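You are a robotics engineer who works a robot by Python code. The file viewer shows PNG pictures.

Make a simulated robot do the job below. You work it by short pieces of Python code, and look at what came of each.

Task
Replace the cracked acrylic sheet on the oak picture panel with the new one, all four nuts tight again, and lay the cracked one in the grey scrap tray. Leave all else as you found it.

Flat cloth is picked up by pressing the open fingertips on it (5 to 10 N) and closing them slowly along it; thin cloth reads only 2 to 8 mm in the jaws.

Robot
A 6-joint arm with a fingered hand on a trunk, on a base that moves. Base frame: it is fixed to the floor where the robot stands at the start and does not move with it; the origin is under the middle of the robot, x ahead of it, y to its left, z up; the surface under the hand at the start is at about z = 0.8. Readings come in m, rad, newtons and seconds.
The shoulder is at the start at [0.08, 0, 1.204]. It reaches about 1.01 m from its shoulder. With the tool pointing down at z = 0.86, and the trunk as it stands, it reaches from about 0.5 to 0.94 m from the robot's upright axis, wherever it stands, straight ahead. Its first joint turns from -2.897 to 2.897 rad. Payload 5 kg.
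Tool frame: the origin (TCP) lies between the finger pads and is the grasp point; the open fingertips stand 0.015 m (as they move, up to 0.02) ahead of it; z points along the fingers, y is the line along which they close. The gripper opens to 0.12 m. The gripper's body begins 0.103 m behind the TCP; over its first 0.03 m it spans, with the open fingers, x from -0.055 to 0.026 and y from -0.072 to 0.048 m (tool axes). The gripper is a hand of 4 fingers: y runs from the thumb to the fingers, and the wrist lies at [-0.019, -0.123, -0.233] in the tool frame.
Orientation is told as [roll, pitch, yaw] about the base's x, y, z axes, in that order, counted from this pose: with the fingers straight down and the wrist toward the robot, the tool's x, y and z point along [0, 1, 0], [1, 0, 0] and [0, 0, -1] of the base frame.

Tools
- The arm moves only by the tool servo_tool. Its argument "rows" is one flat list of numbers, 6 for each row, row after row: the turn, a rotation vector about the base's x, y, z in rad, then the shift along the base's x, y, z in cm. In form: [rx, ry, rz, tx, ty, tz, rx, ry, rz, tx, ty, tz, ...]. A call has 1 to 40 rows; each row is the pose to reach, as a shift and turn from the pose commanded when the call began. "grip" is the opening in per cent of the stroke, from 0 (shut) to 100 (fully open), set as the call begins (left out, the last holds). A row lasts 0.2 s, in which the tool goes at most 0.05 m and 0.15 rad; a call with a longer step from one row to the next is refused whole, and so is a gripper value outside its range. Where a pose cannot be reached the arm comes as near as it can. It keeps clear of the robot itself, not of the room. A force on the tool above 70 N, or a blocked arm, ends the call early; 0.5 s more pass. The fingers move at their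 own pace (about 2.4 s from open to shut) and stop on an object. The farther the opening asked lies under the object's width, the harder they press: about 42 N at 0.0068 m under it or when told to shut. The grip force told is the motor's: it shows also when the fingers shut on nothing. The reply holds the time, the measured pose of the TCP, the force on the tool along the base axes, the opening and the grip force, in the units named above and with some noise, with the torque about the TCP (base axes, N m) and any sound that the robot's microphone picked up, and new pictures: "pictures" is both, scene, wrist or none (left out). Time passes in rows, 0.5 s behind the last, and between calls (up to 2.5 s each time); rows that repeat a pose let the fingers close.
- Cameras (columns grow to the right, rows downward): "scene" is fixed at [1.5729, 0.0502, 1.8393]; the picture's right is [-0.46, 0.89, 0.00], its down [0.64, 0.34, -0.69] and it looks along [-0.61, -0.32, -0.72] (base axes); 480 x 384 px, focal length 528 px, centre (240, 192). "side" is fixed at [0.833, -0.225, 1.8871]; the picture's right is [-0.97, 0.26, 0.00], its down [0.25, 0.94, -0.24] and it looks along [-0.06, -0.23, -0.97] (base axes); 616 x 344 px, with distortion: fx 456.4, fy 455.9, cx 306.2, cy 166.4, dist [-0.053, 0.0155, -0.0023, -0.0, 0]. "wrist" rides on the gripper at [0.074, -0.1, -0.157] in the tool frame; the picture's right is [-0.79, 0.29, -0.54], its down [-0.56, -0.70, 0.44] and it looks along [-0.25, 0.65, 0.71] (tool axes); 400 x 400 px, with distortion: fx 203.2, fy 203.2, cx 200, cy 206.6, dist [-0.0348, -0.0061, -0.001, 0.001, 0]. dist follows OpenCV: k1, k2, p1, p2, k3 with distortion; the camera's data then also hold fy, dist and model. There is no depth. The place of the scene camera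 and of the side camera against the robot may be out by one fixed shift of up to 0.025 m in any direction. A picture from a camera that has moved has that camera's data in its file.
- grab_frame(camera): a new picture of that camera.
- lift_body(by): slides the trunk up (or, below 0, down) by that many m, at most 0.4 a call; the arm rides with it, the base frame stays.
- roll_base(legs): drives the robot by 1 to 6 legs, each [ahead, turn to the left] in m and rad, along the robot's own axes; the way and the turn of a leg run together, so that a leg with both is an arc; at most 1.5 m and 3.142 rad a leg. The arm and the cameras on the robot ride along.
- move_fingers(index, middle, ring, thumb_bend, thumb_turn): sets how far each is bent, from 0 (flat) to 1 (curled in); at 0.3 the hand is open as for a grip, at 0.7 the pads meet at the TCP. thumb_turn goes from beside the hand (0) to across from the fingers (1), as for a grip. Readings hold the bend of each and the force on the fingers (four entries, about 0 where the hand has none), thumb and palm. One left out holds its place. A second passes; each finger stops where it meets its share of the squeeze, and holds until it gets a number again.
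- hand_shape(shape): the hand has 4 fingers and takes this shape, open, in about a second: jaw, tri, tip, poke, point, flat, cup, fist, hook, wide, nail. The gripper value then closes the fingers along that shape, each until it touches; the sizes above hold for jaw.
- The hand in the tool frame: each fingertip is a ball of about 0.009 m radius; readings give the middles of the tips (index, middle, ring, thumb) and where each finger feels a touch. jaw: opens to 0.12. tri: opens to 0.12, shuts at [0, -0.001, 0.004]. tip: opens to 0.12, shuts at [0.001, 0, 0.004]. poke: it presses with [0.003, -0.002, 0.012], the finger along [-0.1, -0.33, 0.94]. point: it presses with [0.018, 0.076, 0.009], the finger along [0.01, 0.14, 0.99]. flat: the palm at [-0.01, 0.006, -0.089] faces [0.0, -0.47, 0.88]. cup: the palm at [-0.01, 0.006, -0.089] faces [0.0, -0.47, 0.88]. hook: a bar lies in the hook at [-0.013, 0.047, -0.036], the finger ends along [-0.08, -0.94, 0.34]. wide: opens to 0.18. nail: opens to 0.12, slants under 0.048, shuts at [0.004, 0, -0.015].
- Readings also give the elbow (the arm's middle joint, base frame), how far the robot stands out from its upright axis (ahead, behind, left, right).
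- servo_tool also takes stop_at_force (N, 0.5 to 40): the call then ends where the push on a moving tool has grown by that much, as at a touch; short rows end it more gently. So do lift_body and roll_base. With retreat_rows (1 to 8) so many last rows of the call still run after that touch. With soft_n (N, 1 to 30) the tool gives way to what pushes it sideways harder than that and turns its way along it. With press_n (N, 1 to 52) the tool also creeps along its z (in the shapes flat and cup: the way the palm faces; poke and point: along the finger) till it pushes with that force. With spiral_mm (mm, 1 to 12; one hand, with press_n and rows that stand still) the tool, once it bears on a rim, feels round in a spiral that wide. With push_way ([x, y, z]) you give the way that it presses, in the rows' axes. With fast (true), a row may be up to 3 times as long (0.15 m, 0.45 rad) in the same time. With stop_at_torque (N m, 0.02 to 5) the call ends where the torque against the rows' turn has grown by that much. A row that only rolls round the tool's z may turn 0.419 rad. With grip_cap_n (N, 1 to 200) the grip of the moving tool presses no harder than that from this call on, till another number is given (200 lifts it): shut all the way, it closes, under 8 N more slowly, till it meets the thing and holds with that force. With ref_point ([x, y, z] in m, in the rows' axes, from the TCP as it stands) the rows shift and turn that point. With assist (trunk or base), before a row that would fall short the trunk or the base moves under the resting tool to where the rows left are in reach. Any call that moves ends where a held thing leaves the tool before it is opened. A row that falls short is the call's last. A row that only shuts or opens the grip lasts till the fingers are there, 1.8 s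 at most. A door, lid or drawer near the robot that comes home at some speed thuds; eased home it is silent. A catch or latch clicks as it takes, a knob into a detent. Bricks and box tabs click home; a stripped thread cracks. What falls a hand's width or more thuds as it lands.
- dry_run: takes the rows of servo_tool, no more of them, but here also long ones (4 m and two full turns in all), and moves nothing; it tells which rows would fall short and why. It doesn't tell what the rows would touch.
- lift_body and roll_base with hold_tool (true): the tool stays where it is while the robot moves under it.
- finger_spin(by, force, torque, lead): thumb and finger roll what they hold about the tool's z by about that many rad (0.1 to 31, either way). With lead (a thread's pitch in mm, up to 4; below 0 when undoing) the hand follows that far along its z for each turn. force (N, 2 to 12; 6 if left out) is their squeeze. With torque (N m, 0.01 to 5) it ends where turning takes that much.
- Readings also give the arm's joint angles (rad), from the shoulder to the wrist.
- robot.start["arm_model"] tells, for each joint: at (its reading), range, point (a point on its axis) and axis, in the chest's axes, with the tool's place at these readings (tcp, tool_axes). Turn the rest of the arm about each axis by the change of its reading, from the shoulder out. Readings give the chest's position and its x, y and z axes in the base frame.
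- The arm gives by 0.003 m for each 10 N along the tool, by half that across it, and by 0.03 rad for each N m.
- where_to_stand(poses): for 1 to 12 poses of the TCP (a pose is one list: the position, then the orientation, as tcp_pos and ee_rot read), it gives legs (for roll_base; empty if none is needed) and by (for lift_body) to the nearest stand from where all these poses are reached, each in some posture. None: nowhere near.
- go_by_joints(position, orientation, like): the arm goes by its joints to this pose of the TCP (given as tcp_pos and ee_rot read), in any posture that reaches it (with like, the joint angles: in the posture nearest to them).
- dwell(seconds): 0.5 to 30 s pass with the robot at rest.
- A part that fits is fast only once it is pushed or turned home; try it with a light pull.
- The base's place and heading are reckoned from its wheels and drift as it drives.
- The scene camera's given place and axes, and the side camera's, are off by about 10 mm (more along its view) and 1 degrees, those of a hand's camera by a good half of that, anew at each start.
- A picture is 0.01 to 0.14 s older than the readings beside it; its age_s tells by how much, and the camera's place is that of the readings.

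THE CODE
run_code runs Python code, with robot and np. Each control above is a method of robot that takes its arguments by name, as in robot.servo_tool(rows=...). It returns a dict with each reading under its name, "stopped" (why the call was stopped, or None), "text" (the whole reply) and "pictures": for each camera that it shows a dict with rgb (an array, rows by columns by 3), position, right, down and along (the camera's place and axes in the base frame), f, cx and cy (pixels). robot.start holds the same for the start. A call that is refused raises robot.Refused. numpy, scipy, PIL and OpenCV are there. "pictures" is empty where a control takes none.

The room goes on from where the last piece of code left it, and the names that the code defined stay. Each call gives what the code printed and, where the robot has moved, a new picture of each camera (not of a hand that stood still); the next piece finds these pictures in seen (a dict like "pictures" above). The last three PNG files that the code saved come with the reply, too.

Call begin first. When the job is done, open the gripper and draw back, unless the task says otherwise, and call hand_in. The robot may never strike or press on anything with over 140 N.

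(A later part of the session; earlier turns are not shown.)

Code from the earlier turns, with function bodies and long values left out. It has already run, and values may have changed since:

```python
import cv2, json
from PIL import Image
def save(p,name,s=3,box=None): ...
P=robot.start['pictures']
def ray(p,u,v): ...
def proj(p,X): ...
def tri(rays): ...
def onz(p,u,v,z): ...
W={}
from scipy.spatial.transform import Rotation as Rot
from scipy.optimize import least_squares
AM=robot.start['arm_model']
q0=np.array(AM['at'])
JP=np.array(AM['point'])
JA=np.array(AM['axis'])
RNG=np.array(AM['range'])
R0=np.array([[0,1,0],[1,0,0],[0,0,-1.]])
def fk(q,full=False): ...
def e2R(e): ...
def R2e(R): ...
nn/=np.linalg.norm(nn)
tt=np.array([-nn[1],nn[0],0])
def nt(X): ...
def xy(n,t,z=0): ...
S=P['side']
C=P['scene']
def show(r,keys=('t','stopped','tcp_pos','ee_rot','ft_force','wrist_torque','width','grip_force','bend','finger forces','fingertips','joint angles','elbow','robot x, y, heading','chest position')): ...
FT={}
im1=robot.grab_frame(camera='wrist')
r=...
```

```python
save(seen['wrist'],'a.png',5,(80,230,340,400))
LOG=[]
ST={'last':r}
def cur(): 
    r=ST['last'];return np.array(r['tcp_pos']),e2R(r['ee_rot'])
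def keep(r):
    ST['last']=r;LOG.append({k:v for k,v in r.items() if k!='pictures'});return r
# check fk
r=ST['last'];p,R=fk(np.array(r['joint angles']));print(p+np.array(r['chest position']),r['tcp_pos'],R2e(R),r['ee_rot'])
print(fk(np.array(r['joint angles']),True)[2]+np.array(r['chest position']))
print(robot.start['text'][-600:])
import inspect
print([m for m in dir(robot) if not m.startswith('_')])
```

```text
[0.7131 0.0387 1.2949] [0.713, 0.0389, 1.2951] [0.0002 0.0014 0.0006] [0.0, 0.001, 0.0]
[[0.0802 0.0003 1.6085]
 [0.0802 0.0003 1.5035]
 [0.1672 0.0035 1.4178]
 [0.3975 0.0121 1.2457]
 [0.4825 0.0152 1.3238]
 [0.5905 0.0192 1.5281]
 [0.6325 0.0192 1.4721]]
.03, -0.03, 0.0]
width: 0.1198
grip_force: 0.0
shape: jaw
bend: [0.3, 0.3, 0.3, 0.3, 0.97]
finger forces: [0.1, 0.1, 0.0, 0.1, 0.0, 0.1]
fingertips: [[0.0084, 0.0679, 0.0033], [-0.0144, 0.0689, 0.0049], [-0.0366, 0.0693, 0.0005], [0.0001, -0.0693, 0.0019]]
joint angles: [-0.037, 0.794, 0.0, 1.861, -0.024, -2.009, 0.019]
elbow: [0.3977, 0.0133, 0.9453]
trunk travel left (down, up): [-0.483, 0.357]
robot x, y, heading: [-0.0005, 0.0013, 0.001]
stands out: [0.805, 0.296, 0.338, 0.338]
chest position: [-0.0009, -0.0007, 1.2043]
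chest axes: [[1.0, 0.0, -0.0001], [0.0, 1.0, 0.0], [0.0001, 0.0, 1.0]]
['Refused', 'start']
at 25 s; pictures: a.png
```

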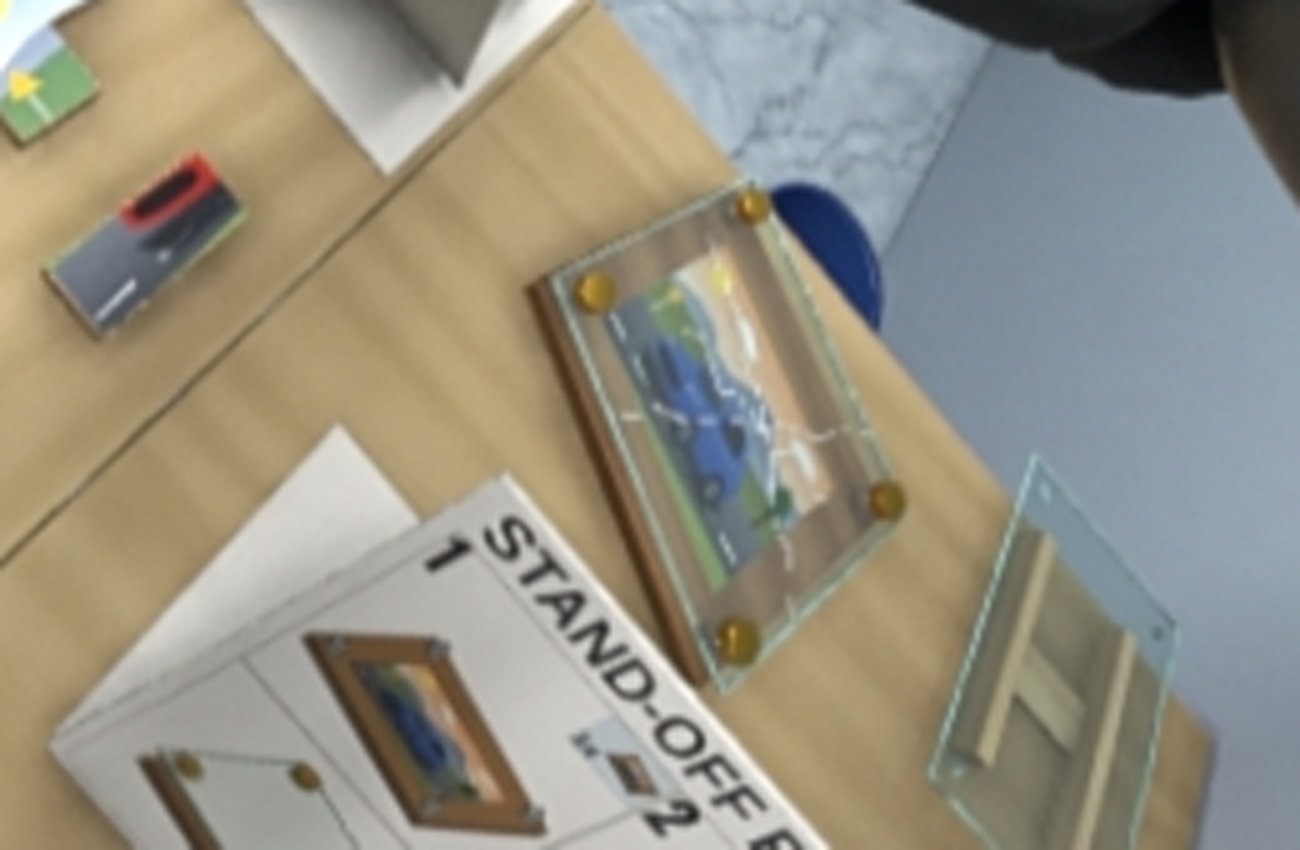

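```python
IDX=[0,1,3,4,5,6]
def chestT(r=None):
    r=r or ST['last'];return np.array(r['chest position']),np.array(r['chest axes']).T
def ik(p,R,seed=None,ch=None):
    cp,cR=ch if ch is not None else chestT()
    pl=cR.T@(np.array(p)-cp);Rl=cR.T@R
    s=np.array(seed if seed is not None else ST['last']['joint angles'],float)
    def f(x):
        q=np.zeros(7);q[IDX]=x;a,b=fk(q)
        return np.r_[a-pl,0.3*Rot.from_matrix(b@Rl.T).as_rotvec()]
    lo,hi=RNG[IDX,0],RNG[IDX,1]
    o=least_squares(f,np.clip(s[IDX],lo+1e-4,hi-1e-4),bounds=(lo,hi),xtol=1e-7,ftol=1e-9,max_nfev=60)
    q=np.zeros(7);q[IDX]=o.x
    return q,float(np.linalg.norm(o.fun))
# obstacles in (n,t,z)
def d_card(X):
    # slanted plate from (n=.53,z=.81) to (.681,1.08), t -.246...168 plus gussets to n=.70
    X=np.atleast_2d(X);N=X@nn;T=X@tt;Z=X[:,2]
    tri_=np.array([[.53,.80],[.683,1.082],[.72,.80]])
    Pq=np.stack([N,Z],1);d=np.full(len(X),9.);ins=np.ones(len(X),bool)
    for i in range(3):
        a,b=tri_[i],tri_[(i+1)%3];e=b-a;s=np.clip((Pq-a)@e/(e@e),0,1)
        d=np.minimum(d,np.linalg.norm(Pq-a-s[:,None]*e,axis=1))
        ins&=(e[0]*(Pq-a)[:,1]-e[1]*(Pq-a)[:,0])<0
    d=np.where(ins,0,d);dt=np.maximum(0,np.maximum(-.246-T,T-.168))
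    return np.hypot(d,dt)
def d_card2(X):
    X=np.atleast_2d(X);N=X@nn;T=X@tt;Z=X[:,2]
    return np.sqrt(np.maximum(0,np.maximum(.835-N,N-1.26))**2+np.maximum(0,np.maximum(.26-T,T-.46))**2+np.maximum(0,Z-1.085)**2)
def d_table(X):
    X=np.atleast_2d(X);N=X@nn;Z=X[:,2]
    return np.hypot(np.maximum(0,np.maximum(.479-N,N-1.078)),np.maximum(0,Z-.80))
def d_wall(X): return np.atleast_2d(X)@tt+.595
def spheres(q,ch=None):
    cp,cR=ch if ch is not None else chestT()
    p,R,J,_=fk(q,True);J=J@cR.T+cp;p=cR@p+cp;R=cR@R
    L=[]
    for a,b,ra,rb,nm in [(J[1],J[3],.065,.065,'upper'),(J[3],J[5],.065,.05,'fore'),(J[5],p+R@[-.019,-.05,-.135],.05,.045,'wrist')]:
        for s in np.linspace(0,1,12): L.append((a+(b-a)*s,ra+(rb-ra)*s,nm))
    L.append((p+R@[.074,-.1,-.157],.035,'cam'))
    for c in [[-.015,-.03,-.115],[-.015,0.01,-.1],[-.015,-.04,-.09]]: L.append((p+R@np.array(c),.042,'palm'))
    return L
def clear(q,ch=None):
    L=spheres(q,ch);X=np.array([l[0] for l in L]);r=np.array([l[1] for l in L]);out={}
    for nm,fn in [('card',d_card),('card2',d_card2),('table',d_table),('wall',d_wall)]:
        d=fn(X)-r;i=d.argmin();out[nm]=(round(float(d[i]),3),L[i][2])
    return out
def path(p0,Ra,p1,Rb,dp=.03,dr=.1):
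    rv=Rot.from_matrix(Rb@Ra.T).as_rotvec();d=np.array(p1)-p0
    n=int(max(1,np.ceil(np.linalg.norm(d)/dp),np.ceil(np.linalg.norm(rv)/dr)))
    return [(rv*k/n,d*k/n) for k in range(1,n+1)]
def check(p1,Rb,p0=None,Ra=None,seed=None,verbose=True):
    if p0 is None: p0,Ra=cur()
    q=np.array(seed if seed is not None else ST['last']['joint angles']);worst={};me=0;mj=0
    for rv,d in path(p0,Ra,p1,Rb):
        q2,e=ik(p0+d,Rot.from_rotvec(rv).as_matrix()@Ra,q);me=max(me,e);mj=max(mj,np.abs(q2-q).max());q=q2
        for k,v in clear(q).items():
            if k not in worst or v[0]<worst[k][0]: worst[k]=v
    if verbose: print('ikerr %.4f jump %.2f'%(me,mj),q.round(2),worst)
    return q,me,worst
def goto(p1,Rb=None,dp=.03,dr=.1,hold=1,**kw):
    p0,Ra=cur()
    if Rb is None: Rb=Ra
    rows=[list(rv)+list(d*100) for rv,d in path(p0,Ra,p1,Rb,dp,dr)]
    if len(rows)>39:
        k=len(rows)//2;rv=np.array(rows[k][:3]);d=np.array(rows[k][3:])/100
        r=goto(p0+d,Rot.from_rotvec(rv).as_matrix()@Ra,dp,dr,0,**kw)
        if r['stopped']: return r
        return goto(p1,Rb,dp,dr,hold,**kw)
    rows+= [rows[-1]]*hold
    r=keep(robot.servo_tool(rows=[float(x) for x in np.ravel(rows)],**kw))
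    if r['stopped']: print('STOPPED',r['stopped'])
    return r
def brief(r=None):
    r=r or ST['last']
    print('t',r['t'],'tcp',r['tcp_pos'],'nt',nt(r['tcp_pos']),'rot',r['ee_rot'],'F',r['ft_force'],'T',r['wrist_torque'],'w',r['width'],'gf',r['grip_force'],'ff',r['finger forces'],'stop',r['stopped'])
def grab(c): return robot.grab_frame(camera=c)['pictures'][c]
def Rz(a): return Rot.from_rotvec([0,0,a]).as_matrix()
keep(robot.dwell(seconds=.5))
wp=seen['wrist'];p,R=cur()
CAMp=R.T@(wp['position']-p);CAMR=R.T@np.stack([wp['right'],wp['down'],wp['along']],1);print(CAMp,CAMR)
def camat(p,R):
    M=R@CAMR;d=dict(wp);d.update(position=p+R@CAMp,right=M[:,0],down=M[:,1],along=M[:,2]);return d
cardc=np.array([xy(.681,.168,1.08),xy(.681,-.246,1.08),xy(.53,-.246,.81),xy(.53,.168,.81)])
for (n_,t_,z_,yaw,pit) in [(.55,.02,1.2,-.5,0),(.55,.0,1.2,-.7,-.1),(.58,-.0,1.2,-.4,0),(.55,.05,1.18,-.6,0)]:
    R1=e2R([0,pit,yaw]);p1=xy(n_,t_,z_);check(p1,R1);print(proj(camat(p1,R1),cardc).round())
```

```text
[ 0.0734 -0.0994 -0.1579] [[-0.7896 -0.5594 -0.2523]
 [ 0.2879 -0.7007  0.6528]
 [-0.5419  0.4428  0.7142]]
ikerr 0.0236 jump 0.07 [ 0.42  0.32  0.    2.37 -0.05 -2.01  0.04] {'card': (0.2, 'palm'), 'card2': (0.299, 'palm'), 'table': (0.338, 'upper'), 'wall': (0.553, 'upper')}
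[[ 98. 159.]
 [280. 260.]
 [201. 335.]
 [ 41. 282.]]
ikerr 0.0149 jump 0.08 [ 0.39  0.3   0.    2.42 -0.23 -1.99  0.14] {'card': (0.216, 'palm'), 'card2': (0.304, 'palm'), 'table': (0.339, 'upper'), 'wall': (0.539, 'palm')}
[[ 49. 166.]
 [257. 240.]
 [194. 329.]
 [  9. 314.]]
ikerr 0.0171 jump 0.06 [ 0.5   0.4   0.    2.27  0.07 -2.01 -0.05] {'card': (0.192, 'palm'), 'card2': (0.297, 'palm'), 'table': (0.338, 'upper'), 'wall': (0.528, 'fore')}
[[ 87. 161.]
 [278. 283.]
 [189. 356.]
 [ 25. 284.]]
ikerr 0.0167 jump 0.07 [ 0.3   0.3   0.    2.35 -0.2  -2.01  0.16] {'card': (0.19, 'palm'), 'card2': (0.296, 'palm'), 'table': (0.34, 'upper'), 'wall': (0.56, 'upper')}
[[107. 162.]
 [291. 249.]
 [216. 326.]
 [ 54. 292.]]
at 25 s; pictures: scene, wrist, side
```

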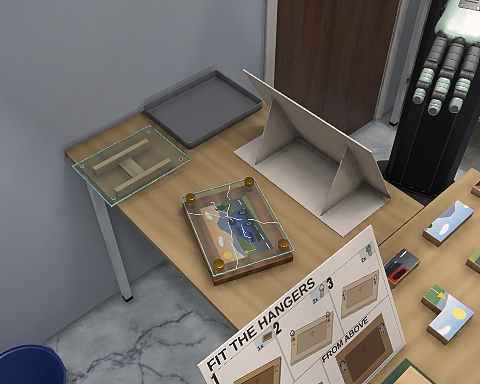

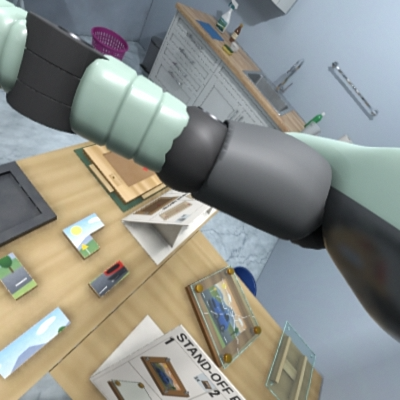

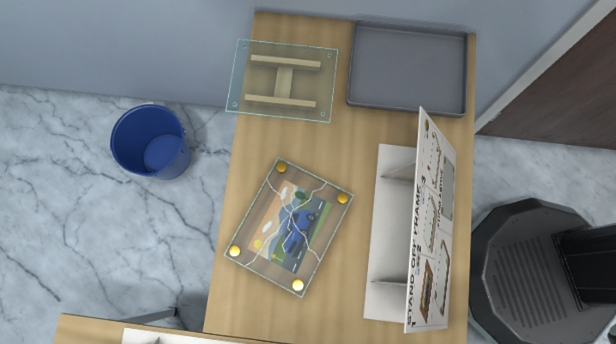

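```python
R1=e2R([0,-.35,-.35]);p1=xy(.62,.03,1.22)
q,e,w=check(p1,R1);print(proj(camat(p1,R1),cardc).round())
if e<.003:
    goto(p1,R1);brief()
    im=grab('wrist');save(im,'a.png',4,(0,150,340,400))
```

```text
ikerr 0.0000 jump 0.08 [ 0.45  0.27  0.    2.34  0.08 -1.62 -0.05] {'card': (0.205, 'palm'), 'card2': (0.308, 'palm'), 'table': (0.338, 'upper'), 'wall': (0.549, 'upper')}
[[ 68. 224.]
 [274. 345.]
 [180. 465.]
 [-32. 381.]]
t 27.8 tcp [0.5861, -0.2019, 1.2193] nt [0.6192 0.0293 1.2193] rot [-0.002, -0.351, -0.349] F [-0.3, -0.1, -0.2] T [-0.03, 0.03, -0.02] w 0.2046 gf 0.0 ff [0.1, 0.0, 0.1, 0.1, 0.1, 0.0] stop None
at 28 s; pictures: scene, wrist, side, a.png
```

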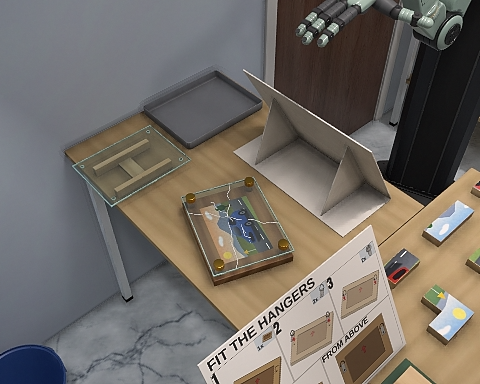

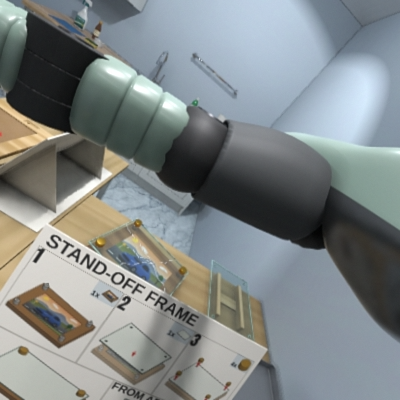

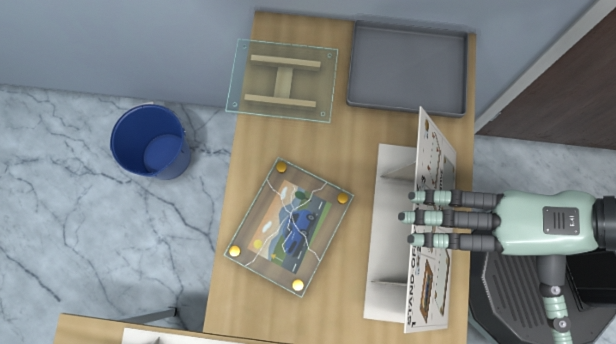

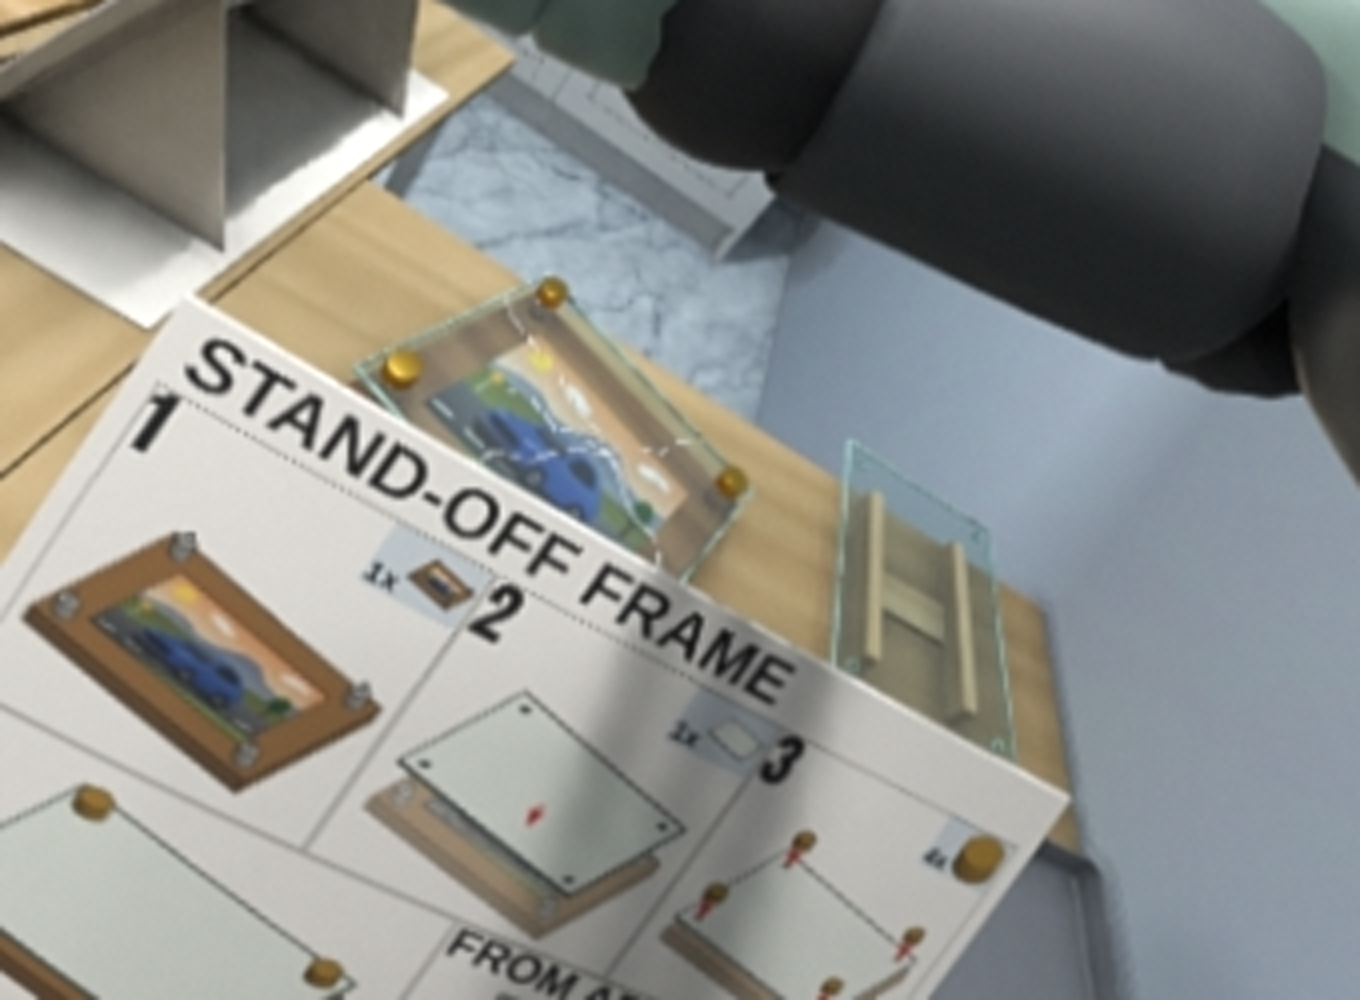

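```python
keep(robot.hand_shape(shape='jaw'))
def frame(z,y):
    z=np.array(z,float);z/=np.linalg.norm(z);y=np.array(y,float);y-=z*(y@z);y/=np.linalg.norm(y)
    return np.stack([np.cross(y,z),y,z],1)
p1=xy(.85,-.08,1.40)
o=np.array(S['position'])-p1;o/=np.linalg.norm(o)
for sgn in [1,-1]:
    xx=o*sgn;zz=nn*0.85-tt*sgn*(-0.5);zz-=xx*(zz@xx);zz/=np.linalg.norm(zz)
    R1=np.stack([xx,np.cross(zz,xx),zz],1)
    print(sgn,R2e(R1));check(p1,R1);print(proj(S,[p1,p1+R1@[0,-.123,-.233]]))
```

```text
1 [ 1.3828 -0.3003 -1.4181]
ikerr 0.0000 jump 0.12 [ 0.61  0.57  0.    1.76  0.14 -0.73  1.12] {'card': (0.205, 'palm'), 'card2': (0.381, 'palm'), 'table': (0.341, 'upper'), 'wall': (0.415, 'palm')}
[[330.8094 119.0496]
 [564.5612 140.4051]]
-1 [-1.7347  0.3138  0.6601]
ikerr 0.0000 jump 0.14 [ 0.57  0.61  0.    1.8   0.39 -0.94 -2.18] {'card': (0.207, 'palm'), 'card2': (0.363, 'palm'), 'table': (0.338, 'upper'), 'wall': (0.444, 'cam')}
[[330.8094 119.0496]
 [563.1089 149.1401]]
at 29 s; pictures: scene, wrist, side
```

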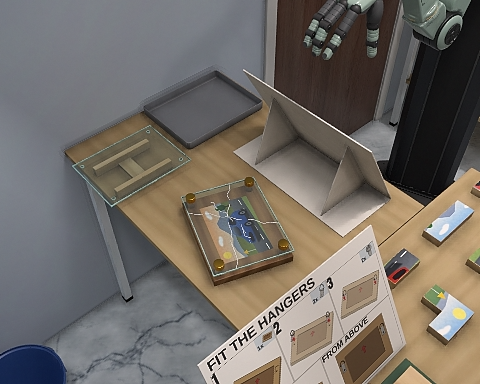

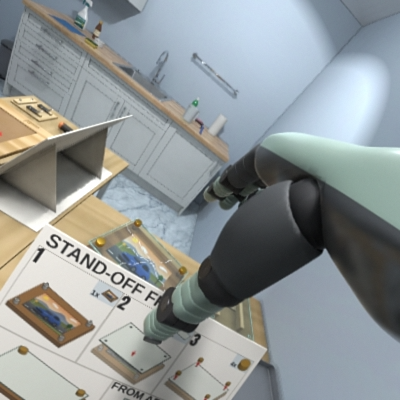

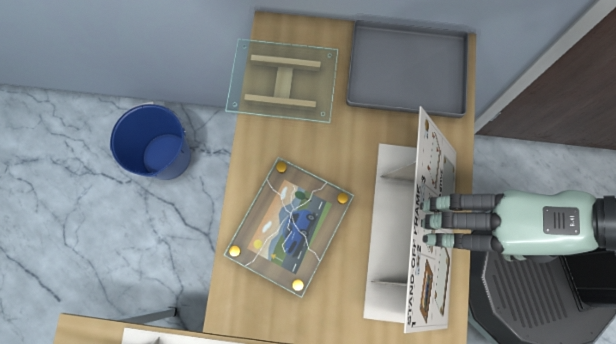

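```python
xx=o;zz=nn*0.85+tt*0.5;zz-=xx*(zz@xx);zz/=np.linalg.norm(zz)
R1=np.stack([xx,np.cross(zz,xx),zz],1)
goto(p1,R1);brief()
def still(n=3,**kw): return keep(robot.servo_tool(rows=[0.]*6*n,**kw))
def profile(label):
    im=grab('side');p,R=cur()
    ys=np.linspace(-.11,.11,330);zs=np.linspace(-.18,.04,330)
    Y,Z=np.meshgrid(ys,zs,indexing='ij')
    X=p+np.stack([np.zeros(Y.size)+.005,Y.ravel(),Z.ravel()],1)@R.T
    uv=proj(im,X).reshape(330,330,2).astype(np.float32)
    out=cv2.remap(np.ascontiguousarray(im['rgb']),uv[...,0],uv[...,1],cv2.INTER_CUBIC)
    for f in ST['last']['fingertips']:
        cv2.circle(out,(int((f[2]+.18)*1500),int((f[1]+.11)*1500)),13,(255,0,0),1)
    cv2.putText(out,label,(5,15),0,.5,(255,255,0),1)
    return out
tiles=[]
for sh,g in [('jaw',100),('jaw',50),('jaw',25),('jaw',3),('nail',40),('nail',20),('nail',3),('tip',20),('tri',3),('hook',100),('hook',0),('cup',100)]:
    if ST['last']['shape']!=sh: keep(robot.hand_shape(shape=sh))
    r=still(6,grip=g);r=keep(robot.dwell(seconds=1))
    print(sh,g,r['bend'],r['fingertips'],r['width'],r['grip_force']);tiles.append(profile(f'{sh} {g}'))
Image.fromarray(np.vstack([np.hstack(tiles[i:i+4]) for i in (0,4,8)])).save('a.png')
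```

```text
t 32.1 tcp [0.7623, -0.3898, 1.4036] nt [ 0.8524 -0.0801  1.4036] rot [1.387, -0.301, -1.417] F [0.2, 0.1, 0.9] T [0.04, 0.01, -0.02] w 0.113 gf 0.2 ff [0.1, 0.1, 0.0, 0.0, 0.1, 0.1] stop None
jaw 100 [0.31, 0.3, 0.3, 0.34, 0.97] [[0.0081, 0.0675, 0.0048], [-0.0141, 0.0689, 0.0041], [-0.0348, 0.0701, -0.0003], [0.0001, -0.069, 0.0022]] 0.113 0.2
jaw 50 [0.5, 0.5, 0.5, 0.5, 1.0] [[0.0068, 0.0383, 0.0049], [-0.0138, 0.039, 0.005], [-0.0348, 0.0397, 0.0], [-0.0003, -0.0401, 0.0041]] 0.0599 0.0
jaw 25 [0.6, 0.6, 0.6, 0.59, 1.0] [[0.008, 0.0247, 0.0049], [-0.014, 0.0241, 0.0038], [-0.0354, 0.0238, 0.0004], [0.0002, -0.0247, 0.0033]] 0.0312 0.1
jaw 3 [0.69, 0.69, 0.69, 0.68, 1.0] [[0.008, 0.0103, 0.0047], [-0.0139, 0.0108, 0.0034], [-0.0349, 0.0122, 0.0005], [-0.0001, -0.0115, 0.0028]] 0.0053 0.0
nail 40 [0.63, 0.93, 0.95, 0.43, 1.0] [[0.0027, 0.0332, -0.0154], [-0.0123, -0.0035, -0.0558], [-0.034, -0.0079, -0.0656], [0.003, -0.0335, -0.0169]] 0.0483 0.0
nail 20 [0.72, 0.93, 0.95, 0.48, 1.0] [[0.0044, 0.0216, -0.0146], [-0.0121, -0.0037, -0.0555], [-0.0329, -0.0079, -0.0656], [0.0025, -0.0227, -0.0165]] 0.0255 0.0
nail 3 [0.74, 0.93, 0.95, 0.5, 1.0] [[0.0044, 0.0104, -0.0154], [-0.0121, -0.0037, -0.0555], [-0.0329, -0.0079, -0.0656], [0.0041, -0.012, -0.0173]] 0.0047 0.0
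tip 20 [0.61, 0.93, 0.95, 0.62, 1.0] [[0.001, 0.021, 0.0047], [-0.0109, -0.0034, -0.0544], [-0.0329, -0.0079, -0.0656], [0.0005, -0.0223, 0.0026]] 0.0234 0.1
tri 3 [0.69, 0.69, 0.95, 0.69, 1.0] [[0.0109, 0.0105, 0.0041], [-0.0111, 0.0106, 0.0053], [-0.0329, -0.0079, -0.0656], [0.0, -0.0121, 0.0038]] 0.0038 0.1
hook 100 [0.58, 0.52, 0.57, 0.75, 0.13] [[0.0102, 0.0413, -0.0187], [-0.0119, 0.0459, -0.0125], [-0.0376, 0.0388, -0.0182], [0.0601, 0.0583, -0.0499]] 0.0398 0.2
hook 0 [1.0, 1.0, 1.0, 0.82, 0.13] [[0.0112, -0.0008, -0.0775], [-0.0129, -0.0024, -0.0813], [-0.0346, -0.0051, -0.0841], [0.0482, 0.0633, -0.052]] 0.0002 42.1
cup 100 [0.0, 0.0, 0.0, 0.34, 0.25] [[0.0237, 0.1173, -0.034], [-0.0118, 0.1313, -0.0279], [-0.0488, 0.1199, -0.033], [0.0653, 0.0479, -0.041]] 0.0583 0.1
at 80 s; pictures: scene, wrist, side, a.png
```

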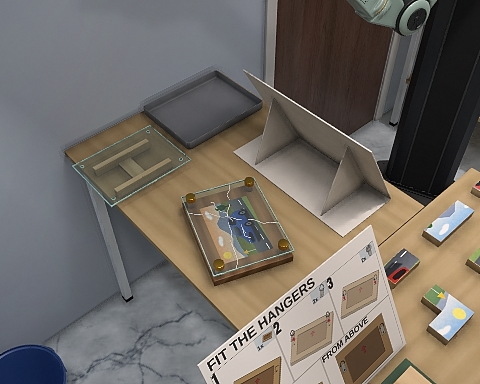

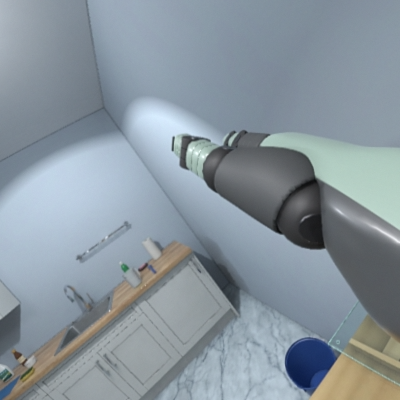

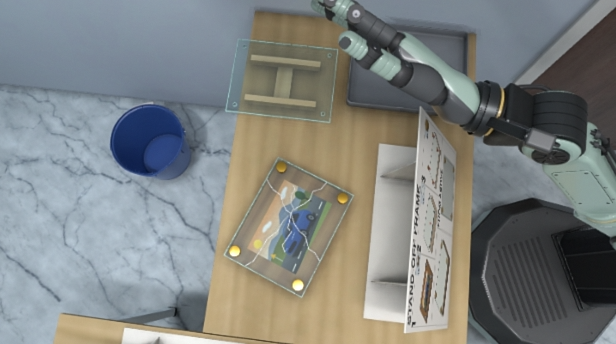

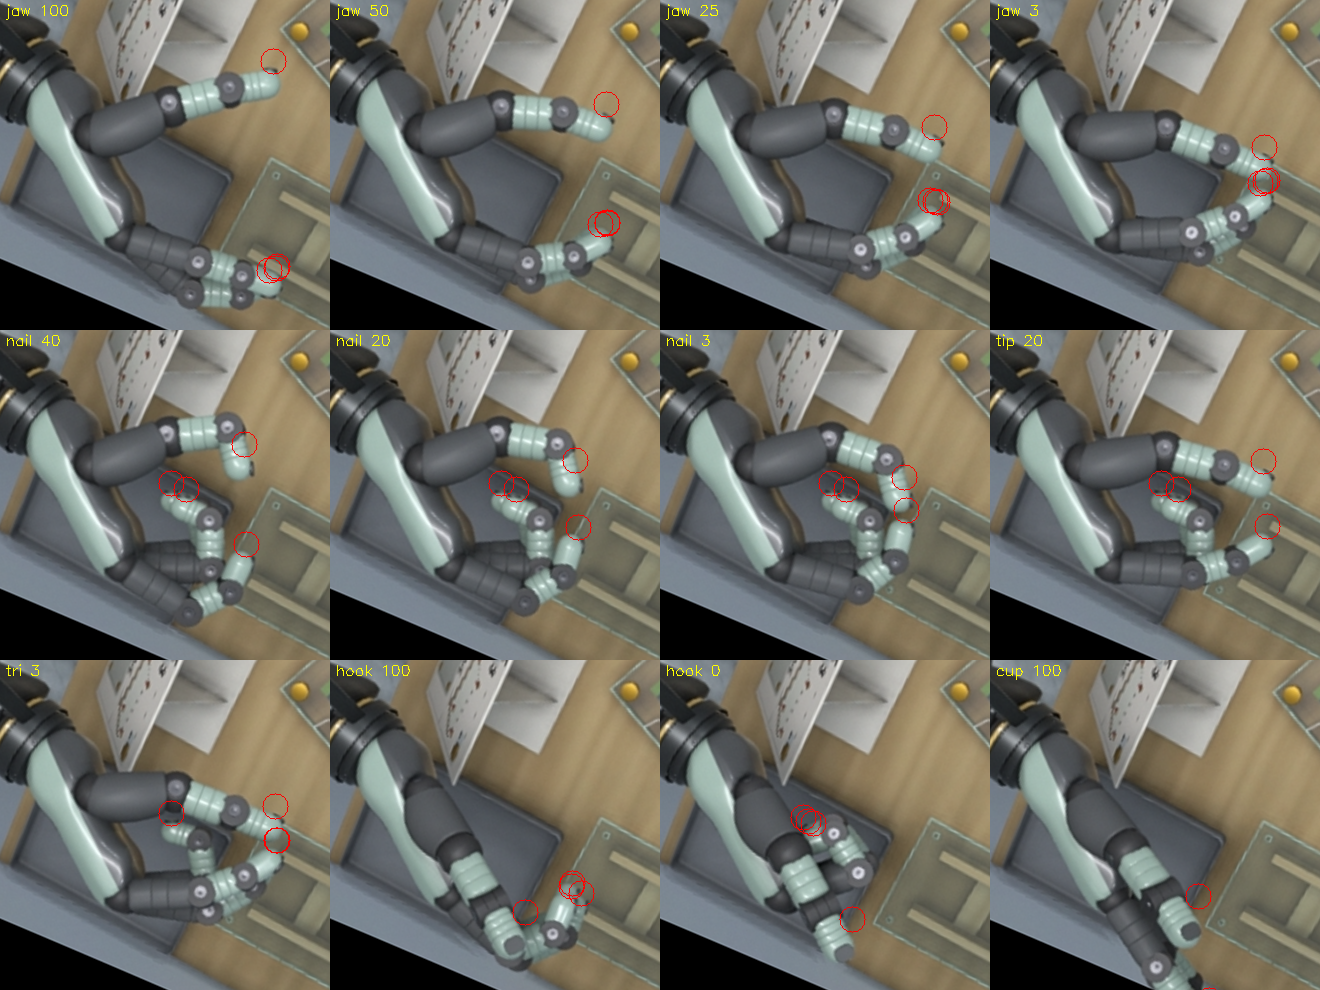

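```python
keep(robot.hand_shape(shape='jaw'))
p,R=cur();goto(p+tt*0.05)
tiles=[];TH={};FI={}
keep(robot.move_fingers(index=.3,middle=.3,ring=.3))
for b in [.6,.7,.8,.9,1.0]:
    keep(robot.move_fingers(thumb_bend=b,thumb_turn=1.0));r=keep(robot.dwell(seconds=.7))
    TH[b]=r['fingertips'][3];print('thumb',b,r['bend'],r['fingertips'][3],r['finger forces']);tiles.append(profile(f'thumb {b}'))
keep(robot.move_fingers(thumb_bend=.3))
for b in [.4,.5,.6,.7,.8,.9,1.0]:
    keep(robot.move_fingers(index=b,middle=b,ring=b));r=keep(robot.dwell(seconds=.7))
    FI[b]=r['fingertips'][:3];print('fing',b,r['bend'],r['fingertips'][:3]);tiles.append(profile(f'fingers {b}'))
Image.fromarray(np.vstack([np.hstack(tiles[i:i+4]) for i in (0,4,8)])).save('a.png')
keep(robot.hand_shape(shape='jaw'))
```

```text
thumb 0.6 [0.3, 0.3, 0.3, 0.49, 1.0] [-0.0005, -0.0237, 0.0029] [0.1, 0.0, 0.0, 0.0, 0.0, 0.1]
thumb 0.7 [0.3, 0.3, 0.3, 0.72, 1.0] [-0.0002, -0.0096, 0.003] [0.1, 0.1, 0.0, 0.0, 0.0, 0.0]
thumb 0.8 [0.3, 0.3, 0.3, 0.82, 1.0] [0.0049, 0.012, -0.0053] [0.0, 0.0, 0.0, 0.0, 0.1, 0.0]
thumb 0.9 [0.3, 0.3, 0.3, 1.0, 0.56] [0.0298, 0.0259, -0.0188] [0.0, 0.0, 0.0, 0.2, 0.0, 0.0]
thumb 1.0 [0.3, 0.3, 0.3, 1.0, 0.36] [0.0379, 0.0447, -0.0467] [0.0, 0.1, 0.1, 0.1, 0.0, 0.0]
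fing 0.4 [0.4, 0.4, 0.4, 0.33, 0.97] [[0.0087, 0.0532, 0.0048], [-0.0141, 0.0551, 0.0051], [-0.0352, 0.0542, 0.0]]
fing 0.5 [0.5, 0.5, 0.5, 0.33, 0.97] [[0.0086, 0.0386, 0.0055], [-0.0143, 0.039, 0.0044], [-0.0347, 0.0389, 0.0]]
fing 0.6 [0.6, 0.59, 0.6, 0.33, 0.97] [[0.0079, 0.0239, 0.0045], [-0.014, 0.0249, 0.0054], [-0.0351, 0.0249, -0.0004]]
fing 0.7 [0.69, 0.7, 0.7, 0.33, 0.97] [[0.0084, 0.0098, 0.0049], [-0.0135, 0.0095, 0.0053], [-0.0363, 0.009, -0.0004]]
fing 0.8 [0.8, 0.8, 0.8, 0.3, 0.98] [[0.0053, -0.0136, -0.0161], [-0.0129, -0.0104, -0.0194], [-0.0328, -0.0128, -0.0228]]
fing 0.9 [0.9, 0.9, 0.9, 0.33, 0.98] [[0.0064, -0.0194, -0.0458], [-0.012, -0.0156, -0.0465], [-0.0326, -0.0201, -0.0519]]
fing 1.0 [1.0, 1.0, 1.0, 0.33, 0.99] [[0.007, -0.0071, -0.0677], [-0.0133, -0.0087, -0.0676], [-0.0325, -0.011, -0.0739]]
at 107 s; pictures: scene, wrist, side, a.png
```

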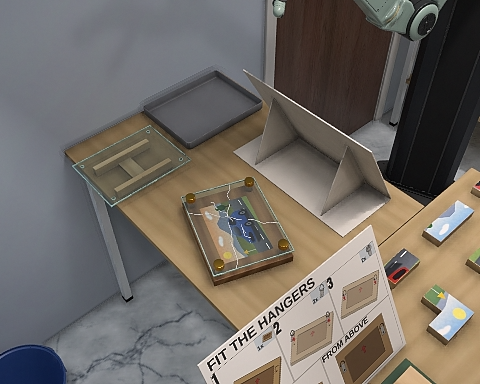

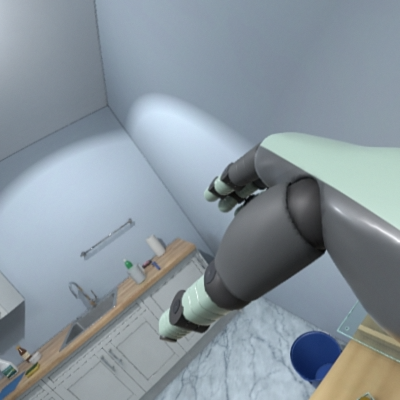

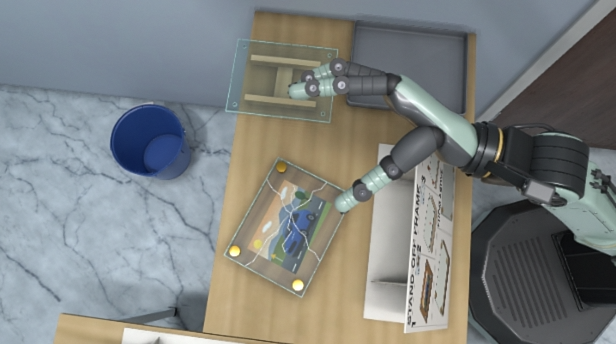

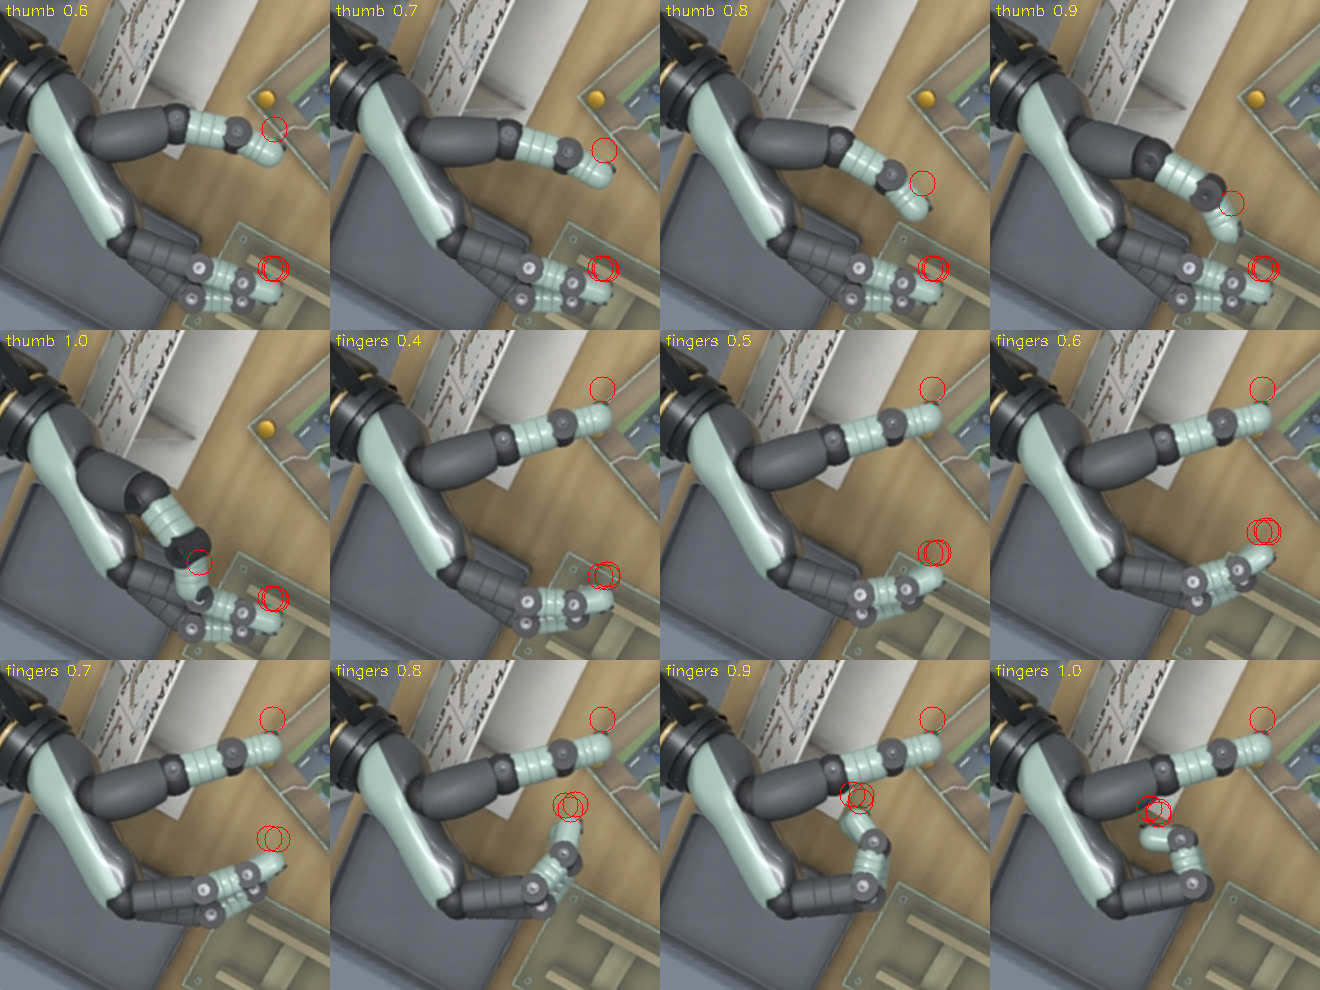

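```python
keep(robot.move_fingers(thumb_turn=0.0,thumb_bend=0.0,index=0.,middle=0.,ring=0.))
R1=e2R([0,0,-.6]);p1=xy(.84,-.08,1.14)
p,R=cur();pm=xy(.84,-.08,1.25)
q,e,w=check(pm,R1);check(p1,R1,pm,R1,q)
if e<.003:
    goto(pm,R1);goto(p1,R1);brief()
def overlay(im,q=None,s=3):
    q=np.array(ST['last']['joint angles']) if q is None else q
    out=cv2.resize(np.ascontiguousarray(im['rgb']),None,fx=s,fy=s,interpolation=cv2.INTER_CUBIC)
    for c,r_,nm in spheres(q):
        d=(c-im['position'])@im['along']
        if d<.05: continue
        u=(proj(im,c)[0]+.5)*s
        if abs(u).max()<5000: cv2.circle(out,(int(u[0]),int(u[1])),int(r_/d*im['f']*s),(255,0,0),1)
    return out
Image.fromarray(overlay(grab('scene'))).save('a.png');Image.fromarray(overlay(grab('side'))).save('b.png');save(grab('wrist'),'c.png',4,(0,150,400,400))
```

```text
ikerr 0.0000 jump 0.12 [ 0.53  0.97  0.    1.26 -0.04 -1.59  0.05] {'card': (0.24, 'palm'), 'card2': (0.377, 'cam'), 'table': (0.347, 'upper'), 'wall': (0.443, 'palm')}
ikerr 0.0000 jump 0.06 [ 0.53  0.83  0.    1.19 -0.04 -1.38  0.06] {'card': (0.145, 'palm'), 'card2': (0.299, 'cam'), 'table': (0.388, 'palm'), 'wall': (0.456, 'palm')}
t 113.6 tcp [0.7547, -0.3872, 1.1405] nt [ 0.8444 -0.0805  1.1405] rot [0.007, 0.0, -0.603] F [0.7, -1.5, 0.1] T [-0.01, -0.01, -0.01] w 0.2034 gf 0.1 ff [0.1, 0.1, 0.0, 0.0, 0.0, 0.0] stop None
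at 114 s; pictures: scene, wrist, side, a.png, b.png, c.png
```

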